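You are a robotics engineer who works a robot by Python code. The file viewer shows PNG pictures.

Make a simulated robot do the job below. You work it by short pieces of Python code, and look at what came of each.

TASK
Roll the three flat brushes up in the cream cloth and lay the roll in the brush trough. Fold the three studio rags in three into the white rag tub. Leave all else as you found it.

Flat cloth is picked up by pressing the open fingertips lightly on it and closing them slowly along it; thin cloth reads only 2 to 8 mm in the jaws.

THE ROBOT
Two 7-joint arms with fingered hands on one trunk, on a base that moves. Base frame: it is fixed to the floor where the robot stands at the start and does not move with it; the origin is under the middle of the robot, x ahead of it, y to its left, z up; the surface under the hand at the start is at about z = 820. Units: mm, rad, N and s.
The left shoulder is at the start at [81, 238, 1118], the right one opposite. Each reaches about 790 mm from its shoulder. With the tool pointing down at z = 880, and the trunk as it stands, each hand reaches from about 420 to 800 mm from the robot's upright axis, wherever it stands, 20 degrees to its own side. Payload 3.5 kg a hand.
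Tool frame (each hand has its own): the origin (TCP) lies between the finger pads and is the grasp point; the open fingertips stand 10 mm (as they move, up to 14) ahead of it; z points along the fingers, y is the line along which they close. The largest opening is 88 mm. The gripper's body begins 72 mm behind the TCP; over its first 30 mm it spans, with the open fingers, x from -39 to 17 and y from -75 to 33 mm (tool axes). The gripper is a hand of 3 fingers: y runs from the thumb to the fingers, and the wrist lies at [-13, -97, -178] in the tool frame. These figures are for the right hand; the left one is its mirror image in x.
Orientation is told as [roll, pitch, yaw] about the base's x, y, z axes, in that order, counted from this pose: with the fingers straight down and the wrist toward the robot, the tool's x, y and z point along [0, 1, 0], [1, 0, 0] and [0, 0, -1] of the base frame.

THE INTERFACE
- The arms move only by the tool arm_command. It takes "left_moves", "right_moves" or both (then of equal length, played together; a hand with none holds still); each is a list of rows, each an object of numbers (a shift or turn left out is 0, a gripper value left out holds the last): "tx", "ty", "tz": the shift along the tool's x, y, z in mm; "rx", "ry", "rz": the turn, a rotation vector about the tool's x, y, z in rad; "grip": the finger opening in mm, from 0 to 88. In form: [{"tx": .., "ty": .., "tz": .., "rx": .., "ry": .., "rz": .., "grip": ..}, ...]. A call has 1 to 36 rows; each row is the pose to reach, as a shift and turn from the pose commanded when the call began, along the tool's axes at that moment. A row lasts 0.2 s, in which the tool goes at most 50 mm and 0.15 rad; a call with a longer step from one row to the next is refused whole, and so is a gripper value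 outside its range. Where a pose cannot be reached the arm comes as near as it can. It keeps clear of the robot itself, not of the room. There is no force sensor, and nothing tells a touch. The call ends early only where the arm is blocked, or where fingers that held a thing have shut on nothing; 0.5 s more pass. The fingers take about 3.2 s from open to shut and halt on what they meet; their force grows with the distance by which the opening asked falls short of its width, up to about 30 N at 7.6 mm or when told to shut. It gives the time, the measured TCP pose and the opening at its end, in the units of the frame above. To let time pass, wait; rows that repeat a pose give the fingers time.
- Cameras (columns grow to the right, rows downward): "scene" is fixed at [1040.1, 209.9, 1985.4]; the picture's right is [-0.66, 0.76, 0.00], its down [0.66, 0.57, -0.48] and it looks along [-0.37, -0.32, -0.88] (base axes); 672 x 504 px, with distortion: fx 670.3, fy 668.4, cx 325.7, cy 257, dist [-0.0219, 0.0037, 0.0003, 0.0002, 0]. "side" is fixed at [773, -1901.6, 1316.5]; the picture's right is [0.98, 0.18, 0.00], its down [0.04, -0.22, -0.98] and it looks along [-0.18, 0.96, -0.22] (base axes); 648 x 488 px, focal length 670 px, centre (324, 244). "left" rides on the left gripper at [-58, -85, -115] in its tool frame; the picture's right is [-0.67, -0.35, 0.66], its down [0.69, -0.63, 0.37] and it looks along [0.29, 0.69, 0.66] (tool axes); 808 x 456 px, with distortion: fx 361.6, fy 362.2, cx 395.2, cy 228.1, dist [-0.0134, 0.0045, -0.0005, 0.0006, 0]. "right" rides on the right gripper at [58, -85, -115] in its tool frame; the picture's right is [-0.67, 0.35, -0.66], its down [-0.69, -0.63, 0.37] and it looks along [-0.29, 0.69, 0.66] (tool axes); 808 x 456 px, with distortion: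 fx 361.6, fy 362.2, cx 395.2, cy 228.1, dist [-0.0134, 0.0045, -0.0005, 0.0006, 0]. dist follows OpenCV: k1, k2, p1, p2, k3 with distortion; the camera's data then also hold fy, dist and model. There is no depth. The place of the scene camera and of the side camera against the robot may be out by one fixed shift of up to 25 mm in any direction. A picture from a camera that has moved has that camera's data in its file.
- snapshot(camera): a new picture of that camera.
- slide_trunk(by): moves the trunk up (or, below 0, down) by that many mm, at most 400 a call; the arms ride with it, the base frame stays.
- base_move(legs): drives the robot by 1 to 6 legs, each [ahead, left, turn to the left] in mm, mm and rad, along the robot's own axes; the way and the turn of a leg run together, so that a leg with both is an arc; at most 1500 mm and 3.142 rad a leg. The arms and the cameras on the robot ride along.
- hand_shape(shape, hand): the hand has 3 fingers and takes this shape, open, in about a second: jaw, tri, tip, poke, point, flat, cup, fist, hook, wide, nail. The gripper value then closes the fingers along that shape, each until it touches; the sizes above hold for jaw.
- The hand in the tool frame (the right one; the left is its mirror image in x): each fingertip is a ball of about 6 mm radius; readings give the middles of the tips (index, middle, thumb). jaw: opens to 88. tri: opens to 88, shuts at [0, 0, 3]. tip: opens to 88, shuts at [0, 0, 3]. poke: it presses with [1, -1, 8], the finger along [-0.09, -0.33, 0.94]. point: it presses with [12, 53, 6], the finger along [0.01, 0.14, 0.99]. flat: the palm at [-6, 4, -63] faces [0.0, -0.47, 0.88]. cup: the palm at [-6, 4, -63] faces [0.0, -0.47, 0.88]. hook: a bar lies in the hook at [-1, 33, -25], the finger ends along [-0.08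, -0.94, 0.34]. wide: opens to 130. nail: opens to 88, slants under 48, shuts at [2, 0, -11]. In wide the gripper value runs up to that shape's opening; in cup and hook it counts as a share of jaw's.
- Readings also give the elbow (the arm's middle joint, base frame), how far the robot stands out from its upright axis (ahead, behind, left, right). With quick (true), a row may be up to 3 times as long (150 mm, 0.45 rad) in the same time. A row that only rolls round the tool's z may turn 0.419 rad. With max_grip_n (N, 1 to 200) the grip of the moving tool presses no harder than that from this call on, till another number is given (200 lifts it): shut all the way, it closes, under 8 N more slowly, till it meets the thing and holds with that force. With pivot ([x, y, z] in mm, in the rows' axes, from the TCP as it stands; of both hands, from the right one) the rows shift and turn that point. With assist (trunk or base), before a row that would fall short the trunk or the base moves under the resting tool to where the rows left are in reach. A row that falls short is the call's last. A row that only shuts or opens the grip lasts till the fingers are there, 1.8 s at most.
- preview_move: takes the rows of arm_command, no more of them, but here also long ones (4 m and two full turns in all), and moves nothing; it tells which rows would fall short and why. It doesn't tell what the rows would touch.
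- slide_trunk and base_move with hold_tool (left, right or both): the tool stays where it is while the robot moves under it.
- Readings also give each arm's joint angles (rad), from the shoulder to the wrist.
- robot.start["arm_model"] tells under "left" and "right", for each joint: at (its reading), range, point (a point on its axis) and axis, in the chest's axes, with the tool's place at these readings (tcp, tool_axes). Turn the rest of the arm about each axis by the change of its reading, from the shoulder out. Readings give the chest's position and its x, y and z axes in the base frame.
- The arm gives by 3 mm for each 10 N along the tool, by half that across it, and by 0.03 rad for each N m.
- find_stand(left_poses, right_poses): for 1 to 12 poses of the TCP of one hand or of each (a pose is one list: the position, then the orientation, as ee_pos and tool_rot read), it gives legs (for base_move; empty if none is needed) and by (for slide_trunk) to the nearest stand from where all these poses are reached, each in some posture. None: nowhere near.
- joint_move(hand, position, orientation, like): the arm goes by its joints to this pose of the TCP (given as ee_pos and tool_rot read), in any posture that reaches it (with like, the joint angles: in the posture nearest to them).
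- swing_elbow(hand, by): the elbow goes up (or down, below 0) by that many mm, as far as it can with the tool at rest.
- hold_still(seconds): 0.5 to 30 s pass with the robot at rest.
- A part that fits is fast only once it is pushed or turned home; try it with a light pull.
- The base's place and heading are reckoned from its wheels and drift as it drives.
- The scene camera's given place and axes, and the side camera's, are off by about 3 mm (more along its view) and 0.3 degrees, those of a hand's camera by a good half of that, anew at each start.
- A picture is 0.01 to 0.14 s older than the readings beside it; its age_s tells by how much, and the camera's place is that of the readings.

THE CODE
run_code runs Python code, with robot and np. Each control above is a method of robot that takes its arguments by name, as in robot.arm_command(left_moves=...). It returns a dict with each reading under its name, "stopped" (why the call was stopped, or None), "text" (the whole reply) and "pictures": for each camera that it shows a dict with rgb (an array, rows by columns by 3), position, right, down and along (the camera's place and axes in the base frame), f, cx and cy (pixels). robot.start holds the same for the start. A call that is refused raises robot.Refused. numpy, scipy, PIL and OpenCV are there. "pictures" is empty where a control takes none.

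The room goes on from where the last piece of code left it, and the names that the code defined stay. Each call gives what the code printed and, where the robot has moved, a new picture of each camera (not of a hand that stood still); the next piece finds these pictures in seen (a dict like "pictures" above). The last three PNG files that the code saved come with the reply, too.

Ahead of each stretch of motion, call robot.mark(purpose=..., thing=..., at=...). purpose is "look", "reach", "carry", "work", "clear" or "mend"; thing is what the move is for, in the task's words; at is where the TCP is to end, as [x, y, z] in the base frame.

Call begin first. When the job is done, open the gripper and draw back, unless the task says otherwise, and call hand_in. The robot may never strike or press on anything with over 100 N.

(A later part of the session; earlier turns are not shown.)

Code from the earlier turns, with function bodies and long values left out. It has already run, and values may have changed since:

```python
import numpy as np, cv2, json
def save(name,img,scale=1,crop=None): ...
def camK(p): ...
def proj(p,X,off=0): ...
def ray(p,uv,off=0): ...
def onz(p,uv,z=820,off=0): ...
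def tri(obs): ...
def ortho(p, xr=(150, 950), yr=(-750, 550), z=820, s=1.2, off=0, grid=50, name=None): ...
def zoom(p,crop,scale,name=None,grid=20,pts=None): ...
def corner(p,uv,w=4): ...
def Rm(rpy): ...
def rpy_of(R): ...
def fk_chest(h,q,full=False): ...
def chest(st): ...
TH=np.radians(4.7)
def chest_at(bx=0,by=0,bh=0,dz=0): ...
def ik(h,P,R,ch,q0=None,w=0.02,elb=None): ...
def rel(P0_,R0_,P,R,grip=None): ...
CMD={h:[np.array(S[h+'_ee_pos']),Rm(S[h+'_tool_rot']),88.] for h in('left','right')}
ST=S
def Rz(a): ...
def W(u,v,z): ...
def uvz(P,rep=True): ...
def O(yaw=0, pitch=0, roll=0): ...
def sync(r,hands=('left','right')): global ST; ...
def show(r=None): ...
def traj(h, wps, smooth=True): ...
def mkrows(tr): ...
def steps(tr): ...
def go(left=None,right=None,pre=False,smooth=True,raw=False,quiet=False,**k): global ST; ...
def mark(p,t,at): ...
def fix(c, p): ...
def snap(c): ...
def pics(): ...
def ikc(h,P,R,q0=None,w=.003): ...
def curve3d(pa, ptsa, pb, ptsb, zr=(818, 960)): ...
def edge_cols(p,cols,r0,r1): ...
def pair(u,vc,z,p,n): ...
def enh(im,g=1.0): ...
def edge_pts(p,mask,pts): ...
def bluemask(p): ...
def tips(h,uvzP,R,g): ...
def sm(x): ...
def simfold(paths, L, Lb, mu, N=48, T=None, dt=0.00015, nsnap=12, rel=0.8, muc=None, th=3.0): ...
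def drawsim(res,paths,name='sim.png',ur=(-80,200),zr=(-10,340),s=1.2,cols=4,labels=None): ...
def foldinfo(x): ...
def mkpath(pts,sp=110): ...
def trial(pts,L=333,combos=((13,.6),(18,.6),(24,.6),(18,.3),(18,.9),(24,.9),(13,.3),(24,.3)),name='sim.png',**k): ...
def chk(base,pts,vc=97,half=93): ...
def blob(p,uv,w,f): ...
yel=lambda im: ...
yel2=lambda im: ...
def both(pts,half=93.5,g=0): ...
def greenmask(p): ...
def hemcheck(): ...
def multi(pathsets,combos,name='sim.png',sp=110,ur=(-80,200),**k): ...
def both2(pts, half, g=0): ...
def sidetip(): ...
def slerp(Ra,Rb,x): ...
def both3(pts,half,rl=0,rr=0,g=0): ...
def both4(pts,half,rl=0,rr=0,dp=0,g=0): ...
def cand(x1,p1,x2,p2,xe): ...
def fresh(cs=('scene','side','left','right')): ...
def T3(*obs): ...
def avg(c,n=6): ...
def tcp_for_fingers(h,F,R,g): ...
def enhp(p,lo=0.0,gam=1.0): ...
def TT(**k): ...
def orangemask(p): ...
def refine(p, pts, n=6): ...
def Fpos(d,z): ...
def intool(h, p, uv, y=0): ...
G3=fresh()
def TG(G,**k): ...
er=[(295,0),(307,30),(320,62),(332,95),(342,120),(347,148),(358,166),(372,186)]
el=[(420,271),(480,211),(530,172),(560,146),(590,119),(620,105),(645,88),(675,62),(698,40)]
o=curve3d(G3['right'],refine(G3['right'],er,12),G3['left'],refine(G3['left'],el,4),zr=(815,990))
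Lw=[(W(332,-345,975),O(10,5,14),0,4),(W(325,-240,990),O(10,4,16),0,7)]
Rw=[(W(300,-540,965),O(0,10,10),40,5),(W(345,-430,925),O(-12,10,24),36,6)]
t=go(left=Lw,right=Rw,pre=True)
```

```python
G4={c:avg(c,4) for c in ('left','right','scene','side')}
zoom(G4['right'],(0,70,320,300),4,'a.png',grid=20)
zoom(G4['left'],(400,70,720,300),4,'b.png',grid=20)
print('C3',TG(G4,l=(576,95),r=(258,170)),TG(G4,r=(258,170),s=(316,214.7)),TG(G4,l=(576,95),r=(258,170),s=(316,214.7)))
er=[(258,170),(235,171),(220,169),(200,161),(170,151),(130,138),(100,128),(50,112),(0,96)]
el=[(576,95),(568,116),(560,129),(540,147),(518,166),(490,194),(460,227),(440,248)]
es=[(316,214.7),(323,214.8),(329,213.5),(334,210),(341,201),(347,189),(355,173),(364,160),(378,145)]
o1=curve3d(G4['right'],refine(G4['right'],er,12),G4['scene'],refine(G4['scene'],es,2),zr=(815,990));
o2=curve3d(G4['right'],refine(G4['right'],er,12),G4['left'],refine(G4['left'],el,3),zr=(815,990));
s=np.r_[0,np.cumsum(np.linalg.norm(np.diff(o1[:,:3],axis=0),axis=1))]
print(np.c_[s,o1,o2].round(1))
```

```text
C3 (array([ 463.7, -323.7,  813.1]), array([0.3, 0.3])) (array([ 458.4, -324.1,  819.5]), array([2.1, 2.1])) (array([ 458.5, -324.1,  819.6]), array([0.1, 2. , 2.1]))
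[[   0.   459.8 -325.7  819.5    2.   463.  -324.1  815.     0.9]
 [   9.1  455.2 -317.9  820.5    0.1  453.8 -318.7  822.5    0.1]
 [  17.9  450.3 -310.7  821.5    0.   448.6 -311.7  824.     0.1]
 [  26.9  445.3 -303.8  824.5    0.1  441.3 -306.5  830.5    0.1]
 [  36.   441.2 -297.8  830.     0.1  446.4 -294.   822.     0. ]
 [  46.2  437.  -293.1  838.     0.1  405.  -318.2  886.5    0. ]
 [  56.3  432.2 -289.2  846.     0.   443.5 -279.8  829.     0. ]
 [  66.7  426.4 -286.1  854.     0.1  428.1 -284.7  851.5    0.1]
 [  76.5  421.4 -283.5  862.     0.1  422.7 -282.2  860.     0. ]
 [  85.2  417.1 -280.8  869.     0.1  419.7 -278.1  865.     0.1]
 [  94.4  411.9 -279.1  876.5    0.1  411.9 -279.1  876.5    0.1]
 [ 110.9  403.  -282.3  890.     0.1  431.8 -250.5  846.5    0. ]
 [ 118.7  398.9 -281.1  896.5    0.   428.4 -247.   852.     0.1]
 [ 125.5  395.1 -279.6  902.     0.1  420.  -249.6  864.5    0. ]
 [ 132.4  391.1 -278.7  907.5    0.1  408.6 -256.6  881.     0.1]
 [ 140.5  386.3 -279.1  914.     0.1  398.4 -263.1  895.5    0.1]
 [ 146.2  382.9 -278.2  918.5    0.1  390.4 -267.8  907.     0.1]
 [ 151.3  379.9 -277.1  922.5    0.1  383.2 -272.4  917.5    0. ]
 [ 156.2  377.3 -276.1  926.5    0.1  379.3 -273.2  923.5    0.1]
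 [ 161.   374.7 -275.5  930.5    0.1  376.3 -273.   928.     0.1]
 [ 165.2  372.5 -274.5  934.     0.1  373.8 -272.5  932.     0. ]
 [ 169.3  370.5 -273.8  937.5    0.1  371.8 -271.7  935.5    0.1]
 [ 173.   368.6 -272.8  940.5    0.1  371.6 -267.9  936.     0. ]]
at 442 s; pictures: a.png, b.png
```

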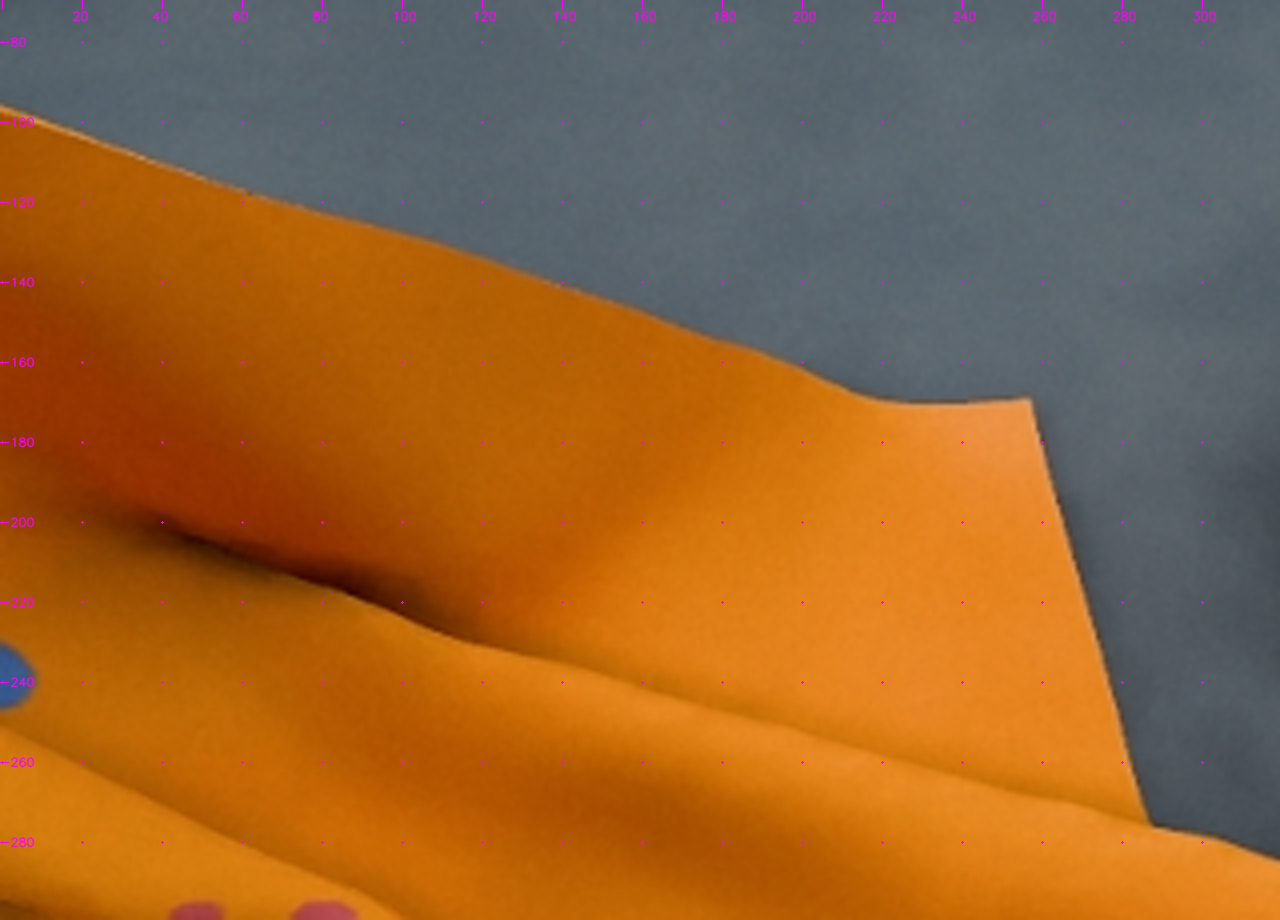

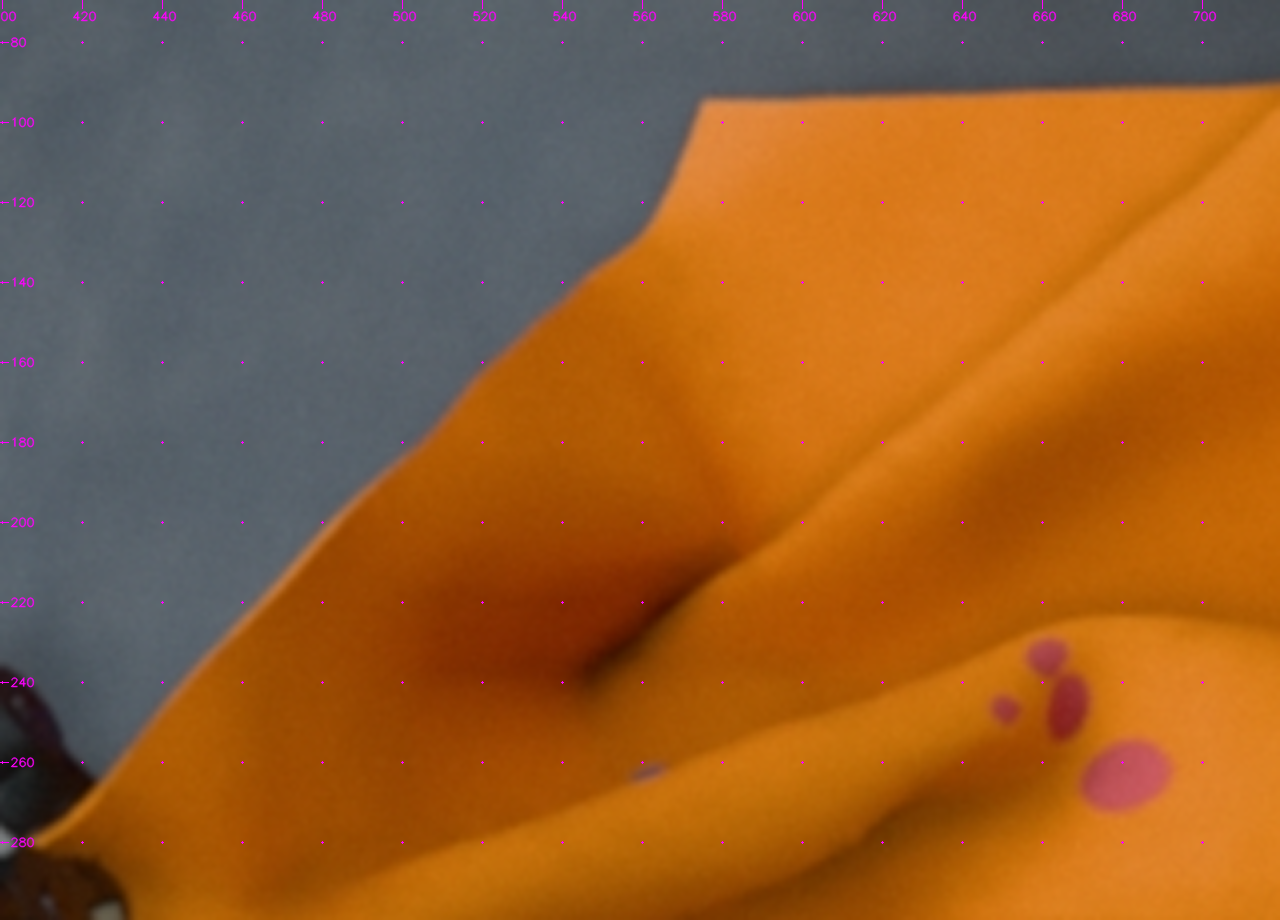

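```python
print(onz(G4['right'],[(210,168),(165,195),(120,225)],824).round(), onz(G4['left'],[(558,132),(585,205)],824).round())
E=np.array([437.3,-293.2,837.5]);yawR=36;RR=O(yawR,22,28)
yh=np.array([np.cos(np.radians(yawR)),np.sin(np.radians(yawR)),0])
P0=tcp_for_fingers('right',Fpos(13,831),RR,36);print(P0,tips('right',P0,RR,36).round(1))
P1=tcp_for_fingers('right',Fpos(-12,831),RR,12);P2=tcp_for_fingers('right',Fpos(-15,833),RR,0)
print(P1,P2,tips('right',P1,RR,12).round(1),tips('right',P2,RR,0).round(1))
print('cam',uvz(W(*P0)+RR@np.array([58,-85,-115])),'wrist',uvz(W(*P0)+RR@np.array([-13,-97,-178])))
Rw=[(W(*(P0+[-8,-28,58])),O(26,19,27),36,6),(W(*(P0+[0,-2,18])),RR,36,4),(W(*P0),RR,36,3)]
t=go(right=Rw,pre=True);print(t)
```

```text
[[ 444. -295.  824.]
 [ 410. -279.  824.]
 [ 379. -267.  824.]] [[ 443. -297.  824.]
 [ 382. -277.  824.]]
[ 430.72 -297.97  844.12] [[ 445.6 -280.   834.7]
 [ 450.  -291.1  827.3]
 [ 410.4 -310.7  850.4]]
[ 419.5  -306.13  839.62] [ 421.57 -304.62  839.38] [[ 425.4 -294.7  834.7]
 [ 429.8 -305.8  827.3]
 [ 408.2 -312.3  841.4]] [[ 422.9 -296.4  836.7]
 [ 427.4 -307.6  829.3]
 [ 414.8 -307.5  838.9]]
cam [ 407.62 -318.19  995.35] wrist [ 459.61 -394.46 1020.52]
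{'right': (13, 29.8, 0.112)}
right hand would fall short: row 6, 7, 8, 9, 10, 11, 12, 13 (row 6: the arm is stretched; short by 10.0 mm and 0.087 rad; the last pose is in reach with the trunk moved by -150.0 mm; with assist the robot looks for a place from which the rows are in reach)
right hand would fall short: row 6, 7, 8, 9, 10, 11, 12, 13 (row 6: the arm is stretched; short by 10.0 mm and 0.087 rad; the last pose is in reach with the trunk moved by -150.0 mm; with assist the robot looks for a place from which the rows are in reach)
right fingertips at the last pose, as now bent (base frame): [[469.0, -249.0, 835.0], [476.0, -261.0, 829.0], [437.0, -283.0, 851.0]]
at 442 s; pictures: scene, side
```

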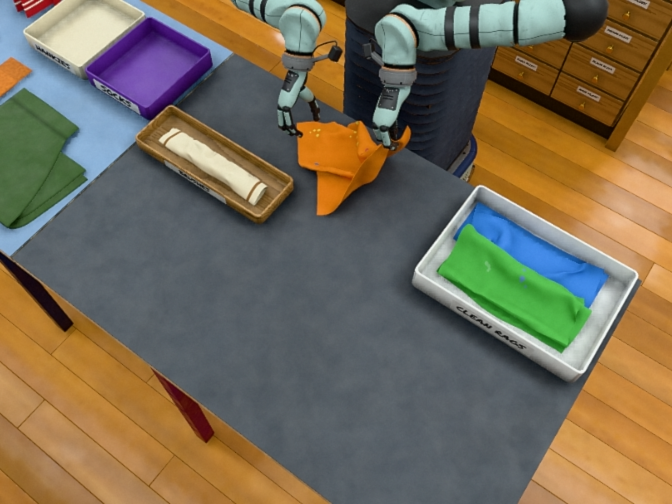

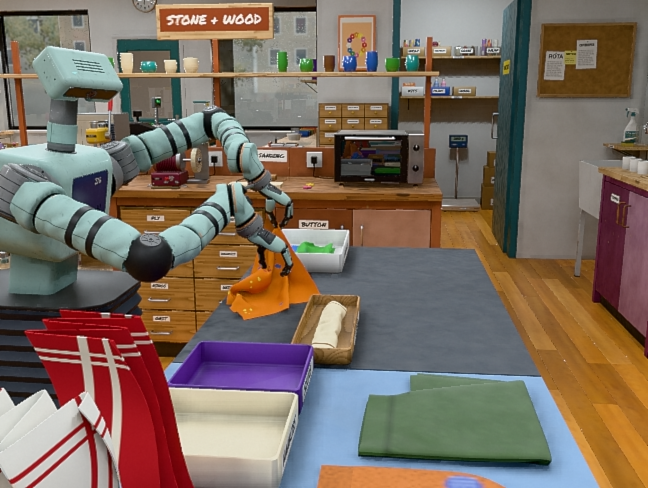

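```python
mark('reach','orange rag (right corner of its short edge)',W(345,-431,925))
r=robot.base_move(legs=[[30,170,0]],hold_tool='both')
gl,gr=CMD['left'][2],CMD['right'][2]
print(r['stopped'],r['robot x, y, heading']); sync(r); CMD['left'][2]=0; CMD['right'][2]=36; show()
```

```text
None [-133.0, -307.7, 0.07]
t 446.2 stopped None
left uvz [ 325.35 -245.79  991.1 ] rpy [16.1   3.9   9.91] w 2.8 err [0. 0. 0.] elb [ 197.  -30. 1271.] q [2.098, 0.667, -1.705, 1.845, 1.962, -1.843, 2.271]
right uvz [ 345.19 -435.35  925.6 ] rpy [ 24.01   9.91 -12.32] w 35.2 err [0. 0. 0.] elb [ 107. -737. 1033.] q [0.956, 0.981, -0.689, 2.066, 1.41, -1.63, 1.965]
at 446 s; pictures: scene, right, left, side
```

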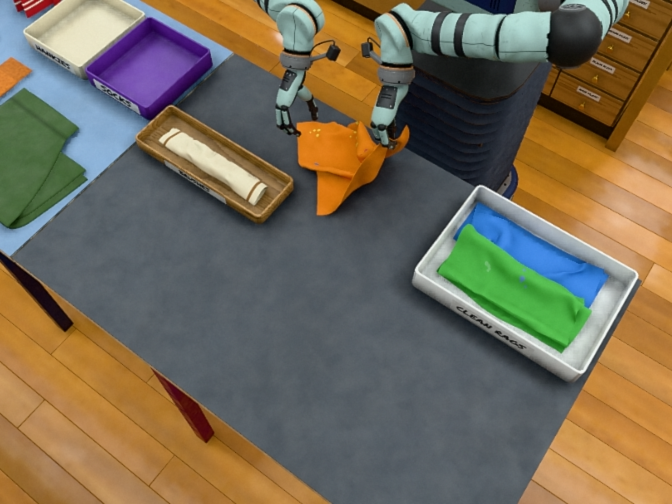

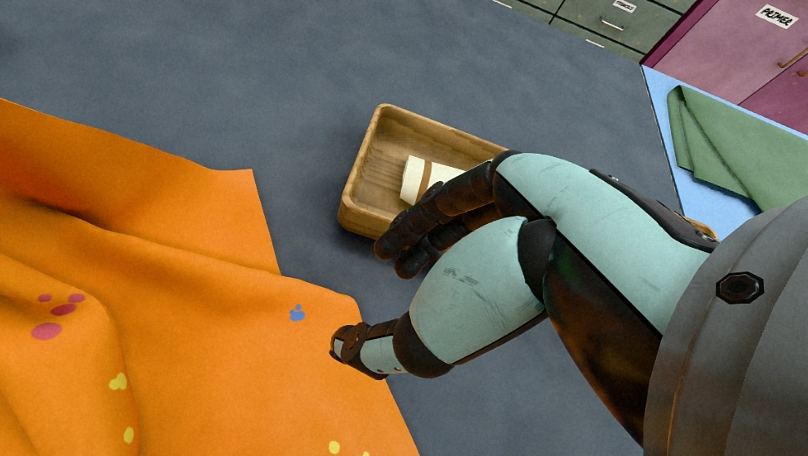

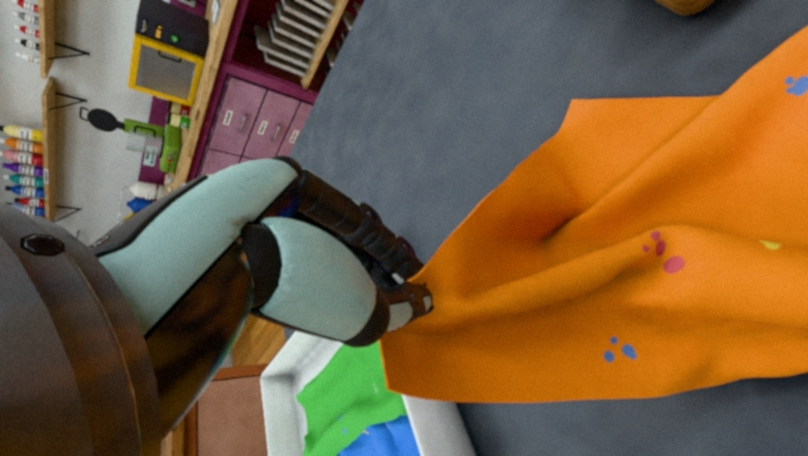

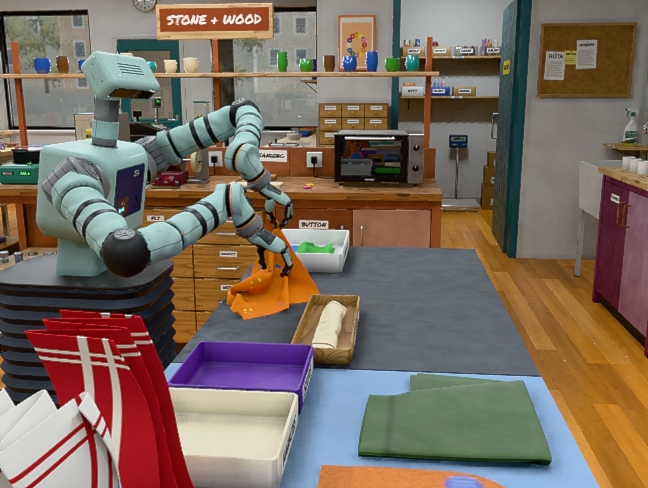

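```python
Rt=Rz(-TH) if False else None
def axes(R):
    o=uvz(W(0,0,0)); return np.array([uvz(W(0,0,0)+R[:,i])-o for i in range(3)])
for o in ((55,14,38),(60,12,35),(50,15,32)):
    R=O(*o);A=axes(R);Pf=np.array([422,-287,835.]);Pp=Pf-55*A[2]
    print(o,A.round(2).tolist(),'pre',Pp.round(),'cam',uvz(W(*Pf)+R@np.array([58,-85,-115])).round(),'wrist',uvz(W(*Pf)+R@np.array([-13,-97,-178])).round())
    print(tips('right',Pf,R,30).round(1).tolist(),tips('right',Pf,R,0).round(1).tolist())
    print(go(right=[(W(*Pp),R,32,10),(W(*Pf),R,32,4)],pre=True)[:200])
```

```text
(55, 14, 38) [[-0.56, 0.57, 0.6], [0.56, 0.79, -0.24], [-0.61, 0.2, -0.76]] pre [ 456. -298.  877.] cam [ 413. -344.  978.] wrist [ 485. -407.  987.]
[[429.3, -266.5, 830.5], [436.2, -274.2, 821.0], [407.9, -303.4, 837.5]] [[421.0, -278.4, 834.1], [427.9, -286.1, 824.6], [416.2, -291.5, 833.9]]
{'right': (14, 31.5, 0.115)}
right hand would fall short: row 9, 10, 11, 12, 13, 14 (row 9: the arm is stretched; short by 6.0 mm and 0.07 rad; the last pose is in reach with the trunk moved by -100.0 mm; with assist the robot looks for a place from which the rows are in reach)
right hand would fall short: row 9, 10, 11, 12, 13, 14 (row 9: the arm is stretched; short by 6.0 mm and 0.07 rad; the last pose is in reach with the trunk moved by -100.0 mm; with assist the robot lo
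(60, 12, 35) [[-0.65, 0.51, 0.56], [0.49, 0.85, -0.21], [-0.58, 0.14, -0.8]] pre [ 454. -295.  879.] cam [ 410. -345.  977.] wrist [ 487. -401.  990.]
[[427.5, -265.8, 830.9], [435.7, -272.8, 821.9], [409.4, -304.7, 836.7]] [[420.2, -278.5, 834.1], [428.4, -285.5, 825.0], [416.8, -292.0, 833.5]]
{'right': (14, 31.8, 0.124)}
right hand would fall short: row 9, 10, 11, 12, 13, 14 (row 9: the arm is stretched; short by 7.0 mm and 0.07 rad; the last pose is in reach with the trunk moved by -100.0 mm; with assist the robot looks for a place from which the rows are in reach)
right hand would fall short: row 9, 10, 11, 12, 13, 14 (row 9: the arm is stretched; short by 7.0 mm and 0.07 rad; the last pose is in reach with the trunk moved by -100.0 mm; with assist the robot lo
(50, 15, 32) [[-0.56, 0.65, 0.51], [0.62, 0.74, -0.26], [-0.55, 0.17, -0.82]] pre [ 452. -296.  880.] cam [ 400. -332.  981.] wrist [ 466. -398.  999.]
[[430.9, -267.3, 829.5], [437.9, -276.2, 821.1], [406.7, -302.3, 837.7]] [[421.6, -278.4, 833.4], [428.6, -287.3, 825.0], [416.0, -291.2, 833.8]]
{'right': (14, 30.9, 0.107)}
right hand would fall short: row 10, 11, 12 (row 10: the arm is stretched; short by 5.0 mm and 0.07 rad; another posture of the arm reaches the last pose; with assist the robot looks for a place from which the rows are in reach)
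right hand would fall short: row 10, 11, 12 (row 10: the arm is stretched; short by 5.0 mm and 0.07 rad; another posture of the arm reaches the last pose; with assist the robot looks for a place from
at 446 s; pictures: scene, side
```

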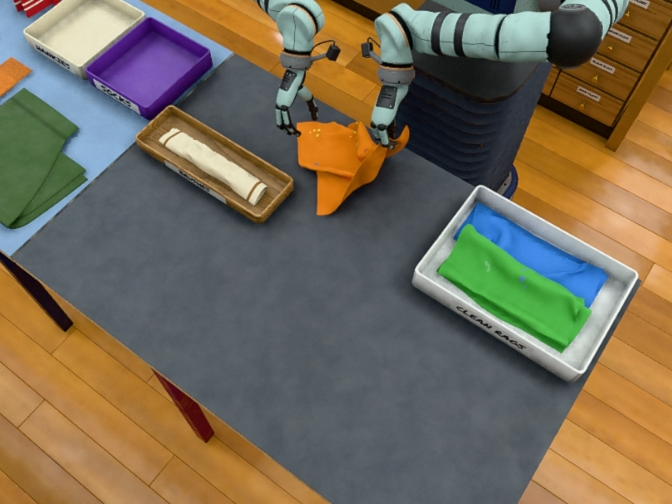

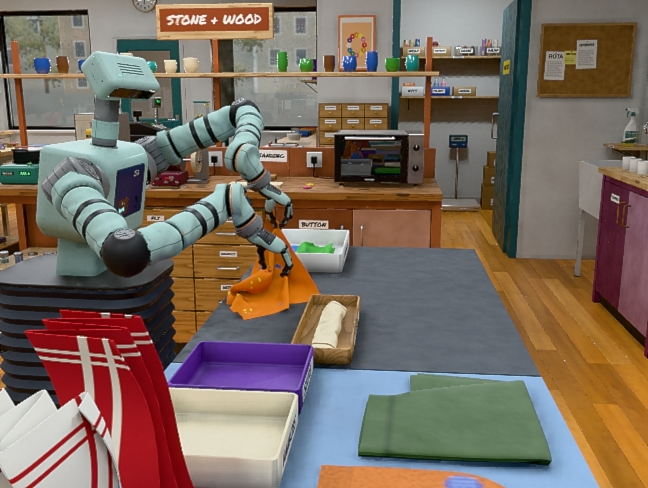

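```python
for o in ((50,12,30),(50,8,32),(45,10,30),(55,6,32),(42,12,30)):
    R=O(*o);A=axes(R);Pf=np.array([423,-288,838.]);Pp=Pf+[14,-4,52]
    print(o,A.round(2).tolist(),'wrist',uvz(W(*Pf)+R@np.array([-13,-97,-178])).round())
    print(go(right=[(W(*Pp),R,32,10),(W(*(Pf+[10,0,8])),R,32,4),(W(*Pf),R,32,2)],pre=True)[:120])
```

```text
(50, 12, 30) [[-0.6, 0.64, 0.49], [0.63, 0.75, -0.21], [-0.5, 0.18, -0.85]] wrist [ 459. -402. 1003.]
{'right': (16, 28.1, 0.107)}
every row is in reach
every row is in reach
right fingertips at the last pose, as now bent (base frame): [[456.0, -233.0, 832.0], [465.0, -242
(50, 8, 32) [[-0.6, 0.6, 0.52], [0.64, 0.76, -0.14], [-0.48, 0.25, -0.84]] wrist [ 455. -414.  994.]
{'right': (16, 28.1, 0.107)}
every row is in reach
every row is in reach
right fingertips at the last pose, as now bent (base frame): [[456.0, -233.0, 834.0], [465.0, -241
(45, 10, 30) [[-0.55, 0.67, 0.49], [0.7, 0.7, -0.17], [-0.46, 0.25, -0.85]] wrist [ 444. -408. 1000.]
{'right': (16, 28.1, 0.099)}
every row is in reach
every row is in reach
right fingertips at the last pose, as now bent (base frame): [[458.0, -234.0, 833.0], [467.0, -243
(55, 6, 32) [[-0.66, 0.53, 0.53], [0.57, 0.81, -0.1], [-0.48, 0.23, -0.84]] wrist [ 463. -415.  991.]
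{'right': (16, 28.1, 0.116)}
every row is in reach
every row is in reach
right fingertips at the last pose, as now bent (base frame): [[454.0, -232.0, 835.0], [464.0, -239
(42, 12, 30) [[-0.5, 0.71, 0.49], [0.73, 0.65, -0.21], [-0.47, 0.25, -0.85]] wrist [ 442. -405. 1003.]
{'right': (16, 28.1, 0.093)}
every row is in reach
every row is in reach
right fingertips at the last pose, as now bent (base frame): [[459.0, -235.0, 832.0], [467.0, -244
at 446 s; pictures: scene, side
```

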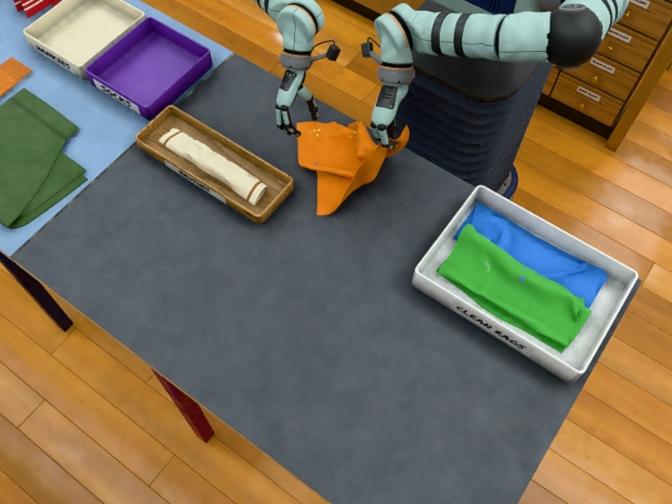

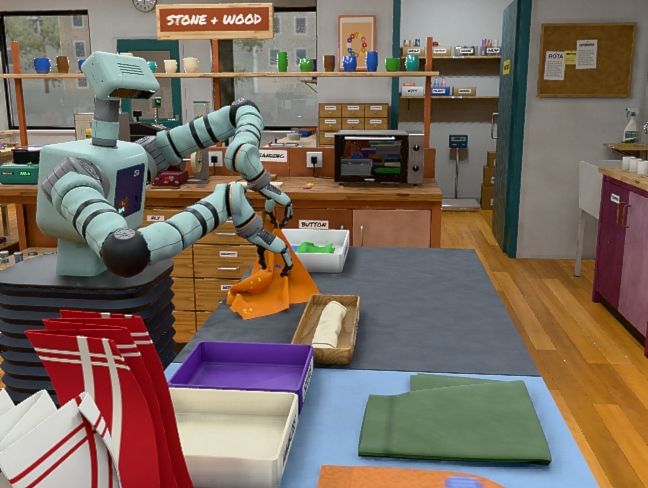

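```python
RR=O(50,10,31)
Rw=[(W(405,-350,905),O(22,10,28),34,5),(W(436,-293,886),RR,32,6)]
Lw=[(W(321,-245,1001),O(10,4,16),0,7),(W(321,-245,1001),O(10,4,16),0,4)]
t=go(left=Lw,right=Rw,pre=True);print(t)
if 'short' not in t:
    mark('reach','orange rag (right corner of its short edge)',W(436,-293,886))
    go(left=Lw,right=Rw)
    G5=fresh()
    zoom(G5['scene'],(290,140,400,240),11,'c.png',grid=10)
    zoom(G5['right'],(130,150,470,456),4,'a.png',grid=20)
    zoom(G5['left'],(400,0,720,300),4,'b.png',grid=20)
```

```text
{'left': (11, 2.5, 0.0), 'right': (11, 25.2, 0.118)}
every row is in reach
every row is in reach
left fingertips at the last pose, as now bent (base frame): [[349.0, -224.0, 996.0], [346.0, -211.0, 1001.0], [339.0, -223.0, 1000.0]]
right fingertips at the last pose, as now bent (base frame): [[469.0, -237.0, 881.0], [479.0, -245.0, 875.0], [445.0, -279.0, 888.0]]
t 449.8 stopped None
left uvz [ 320.76 -243.1  1000.3 ] rpy [15.99  3.9   9.91] w 2.8 err [-0.4   1.87 -0.7 ] elb [ 192.  -27. 1279.] q [2.124, 0.684, -1.703, 1.868, 1.988, -1.85, 2.276]
right uvz [ 436.03 -290.91  885.9 ] rpy [31.   10.08 50.19] w 31.1 err [-0.14  2.09 -0.1 ] elb [ 201. -524. 1048.] q [1.363, 0.286, -0.641, 0.693, 1.958, -1.607, 0.264]
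at 450 s; pictures: scene, right, left, side, c.png, a.png, b.png
```

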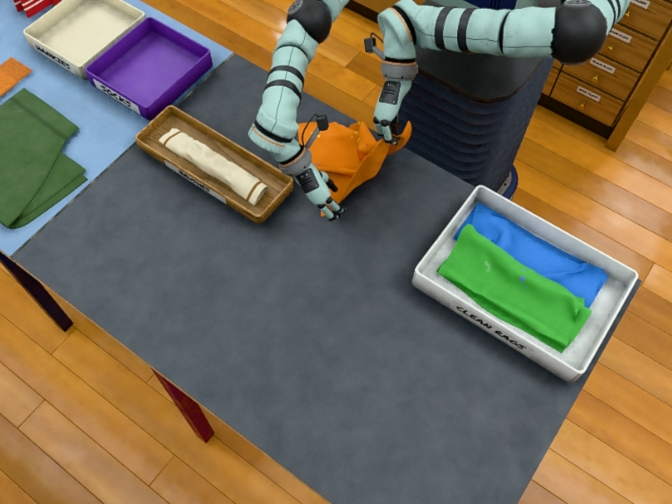

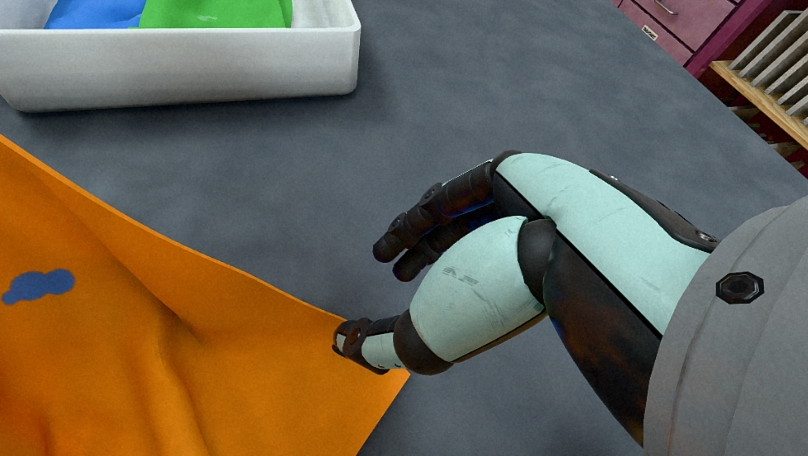

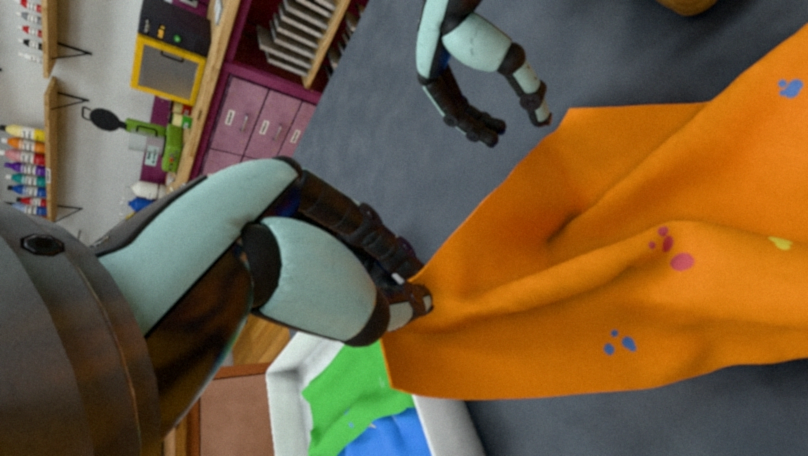

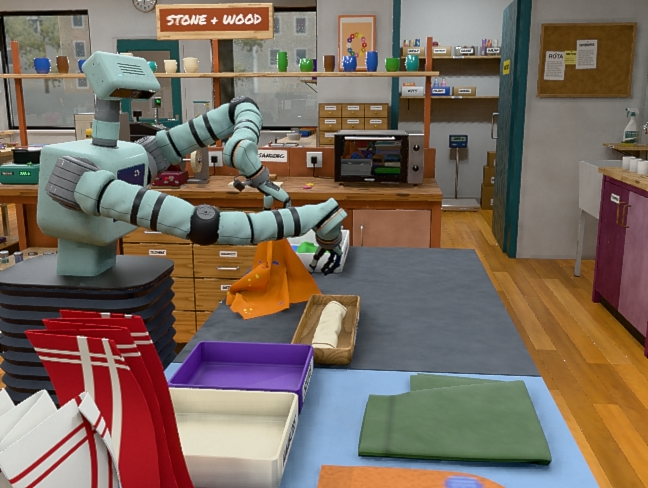

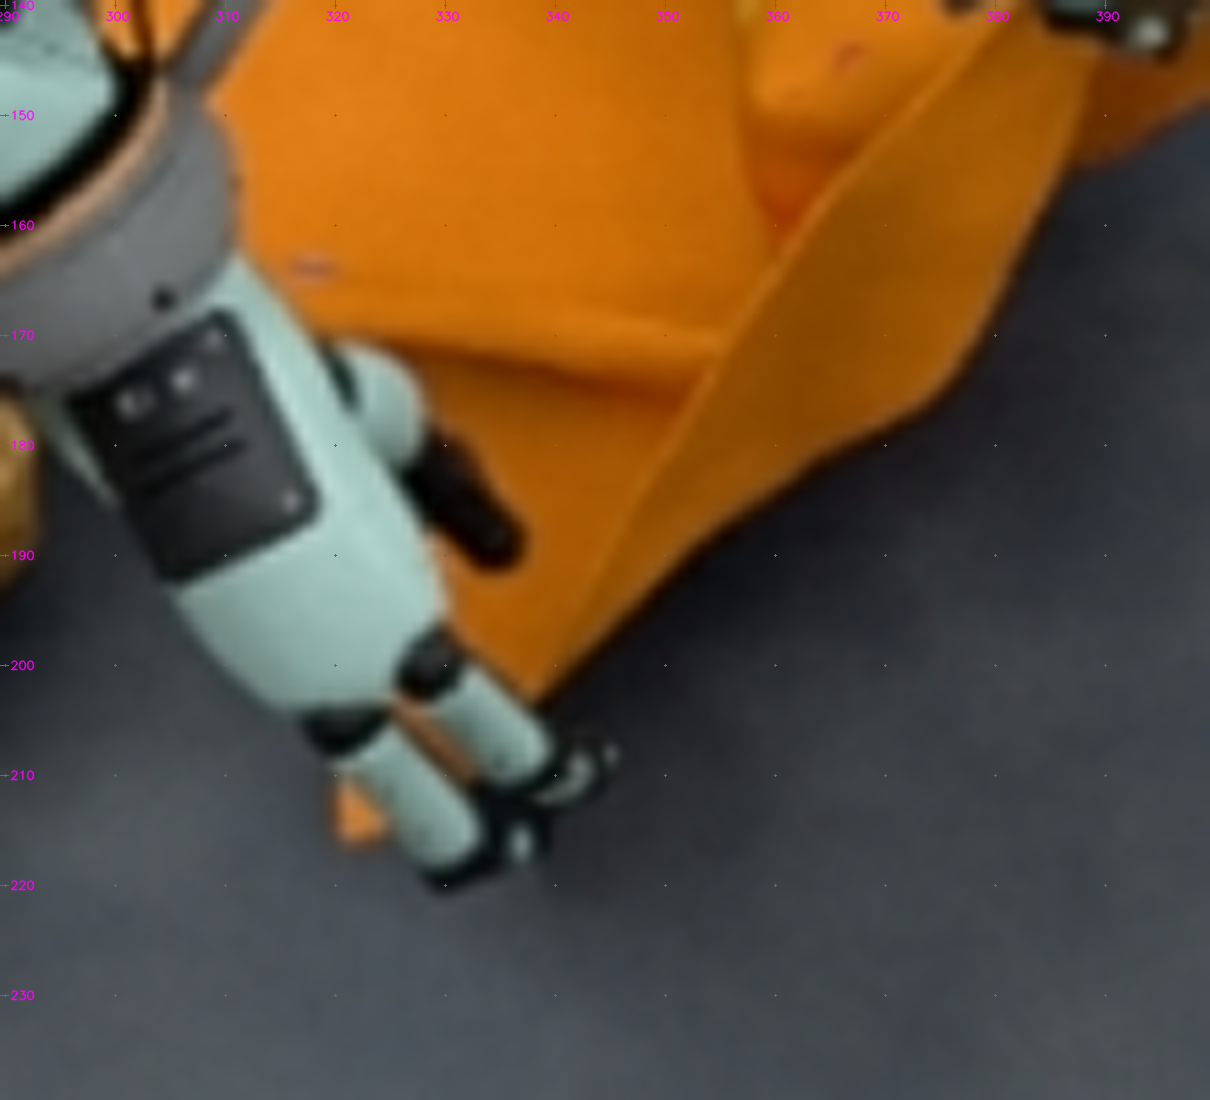

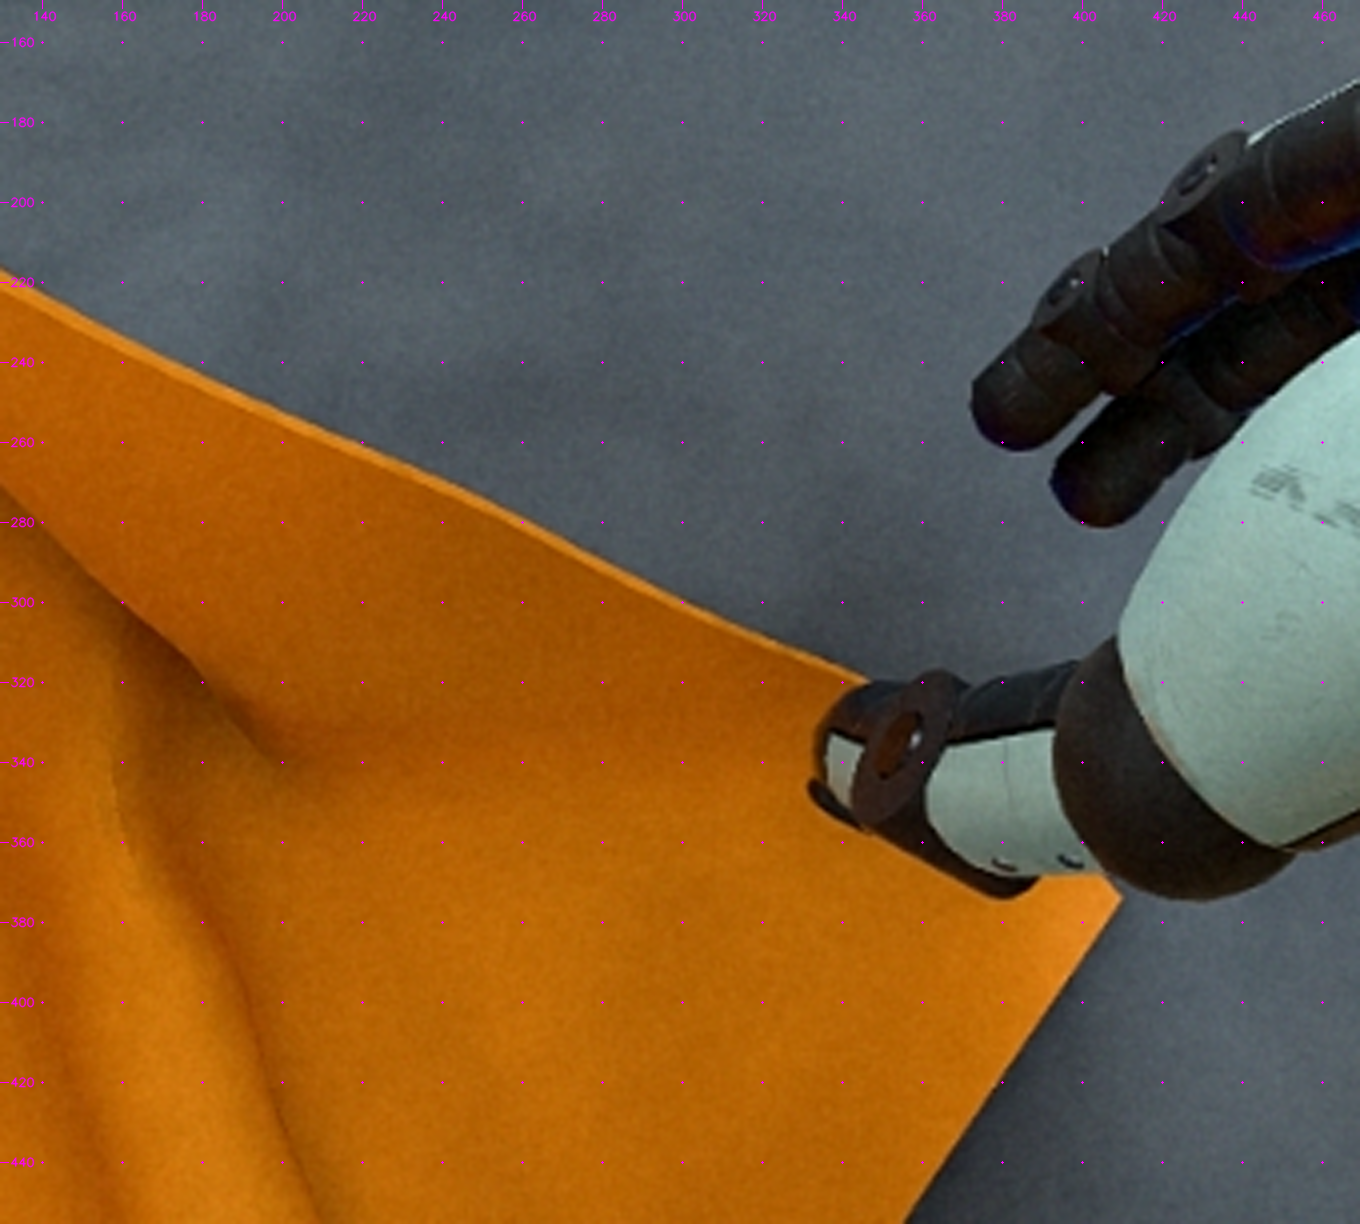

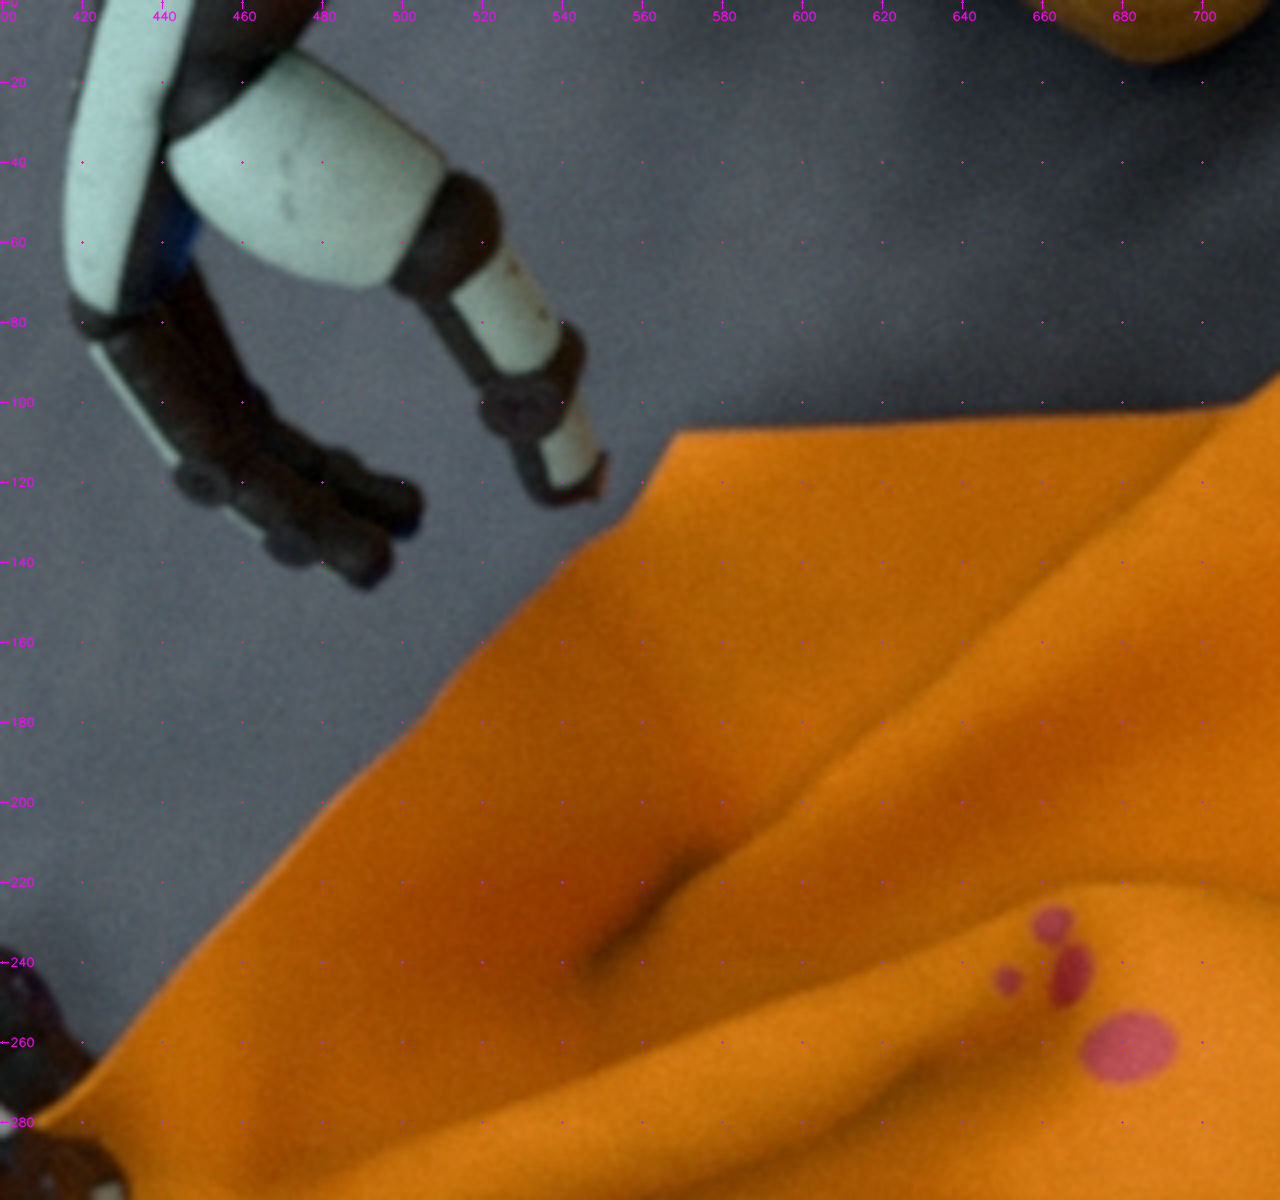

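```python
print('C3',TG(G5,l=(568,108),r=(410,374)),TG(G5,r=(410,374),s=(320,216.5)))
er=[(346,320),(320,310),(300,301),(260,281),(240,271),(200,253),(160,235),(130,219)]
el=[(568,108),(560,123),(553,132),(543,138),(530,152),(518,165),(505,180),(490,194),(460,227)]
ed=[(318,293),(315,287),(311,280),(305,270),(299,260)]
es=[(337,204),(341,197),(347,186),(355,171),(364,158)]
ri=refine(G5['right'],er,12)
o1=curve3d(G5['right'],ri,G5['left'],refine(G5['left'],el,2),zr=(815,990))
o2=curve3d(G5['right'],ri,G5['scene'],np.array(es,float),zr=(815,990))
c3=TG(G5,l=(568,108),r=(410,374))[0]
s=np.linalg.norm(o1[0,:3]-c3)+np.r_[0,np.cumsum(np.linalg.norm(np.diff(o1[:,:3],axis=0),axis=1))]
print(np.c_[s,o1,o2].round(1))
print('foot',onz(G5['right'],[(320,340),(260,341),(200,340)],825).round(), onz(G5['left'],[(550,145),(570,185),(580,205)],825).round())
```

```text
C3 (array([ 453.1, -315.7,  827.3]), array([0.7, 0.7])) (array([ 455.2, -314.5,  817. ]), array([0.7, 0.7]))
[[  56.4  421.9 -292.3  868.     0.1  423.  -289.4  859.     0.1]
 [  64.1  417.3 -290.7  874.     0.1  417.9 -288.3  867.     0. ]
 [  72.6  412.6 -290.2  881.     0.1  413.  -287.5  873.5    0. ]
 [  79.9  408.4 -289.5  887.     0.2  408.6 -286.8  880.     0.1]
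 [  87.1  404.5 -288.9  893.     0.2  404.5 -285.8  885.5    0.1]
 [  93.3  401.  -288.   898.     0.2  400.9 -285.2  891.5    0. ]
 [  98.9  397.7 -287.   902.5    0.1  397.5 -284.5  897.     0. ]
 [ 104.4  394.8 -286.1  907.     0.2  394.4 -283.7  902.     0. ]
 [ 109.4  391.9 -285.2  911.     0.1  391.5 -283.2  907.     0.1]
 [ 114.3  389.2 -284.6  915.     0.1  388.7 -282.5  911.     0.1]
 [ 118.7  386.5 -283.9  918.5    0.2  386.  -282.   915.     0.1]
 [ 123.   384.  -283.5  922.     0.1  383.5 -281.8  919.     0.1]
 [ 127.3  381.7 -283.2  925.5    0.2  380.9 -281.2  922.     0.1]
 [ 131.   379.4 -282.8  928.5    0.3  378.6 -280.6  925.     0. ]
 [ 134.5  377.2 -282.1  931.     0.1  376.2 -279.9  927.5    0.1]
 [ 137.8  375.1 -281.5  933.5    0.1  374.2 -279.5  930.5    0.1]
 [ 141.   373.2 -280.9  936.     0.1  372.2 -278.9  933.     0.1]
 [ 144.1  371.4 -280.4  938.5    0.1  370.3 -278.3  935.5    0.1]
 [ 147.1  369.7 -279.9  941.     0.1  368.4 -277.4  937.5    0.1]
 [ 150.1  368.2 -279.5  943.5    0.4  366.8 -276.9  940.     0. ]]
foot [[ 411. -286.  825.]
 [ 380. -279.  825.]
 [ 351. -271.  825.]] [[ 442. -286.  825.]
 [ 402. -278.  825.]
 [ 384. -274.  825.]]
at 450 s; pictures: none, as the robot has not moved
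```

```python
Pn=np.array(ST['right_ee_pos']);Rn=Rm(ST['right_tool_rot']) if False else CMD['right'][1]
ft=np.array(ST['right_fingertips']);tp=np.array([uvz(Pn+Rn@f) for f in ft]);print(tp.round(1))
c3=onz(G5['right'],[(410,374)],822.5)[0];print('c3',c3)
for c in ('left','scene','side','right'):
    print(c,proj(G5[c],np.vstack([tp,c3])).round(1).tolist())
zoom(G5['left'],(460,80,600,190),9,'a.png',grid=10,pts=proj(G5['left'],np.vstack([tp,c3])))
zoom(G5['side'],(285,245,345,310),16,'b.png',grid=10,pts=proj(G5['side'],np.vstack([tp,c3])))
```

```text
[[ 445.5 -269.7  881. ]
 [ 453.5 -280.3  874.7]
 [ 419.9 -307.3  887.8]]
c3 [ 454.18 -315.76  822.5 ]
left [[492.8, 139.7], [502.2, 124.9], [542.8, 117.0], [570.9, 108.5]]
scene [[340.5, 207.2], [333.8, 209.0], [332.7, 187.5], [319.5, 214.5]]
side [[322.4, 270.0], [325.1, 273.5], [310.9, 271.0], [324.1, 296.9]]
right [[385.6, 253.2], [406.1, 275.7], [351.6, 340.9], [410.0, 374.0]]
at 450 s; pictures: a.png, b.png
```

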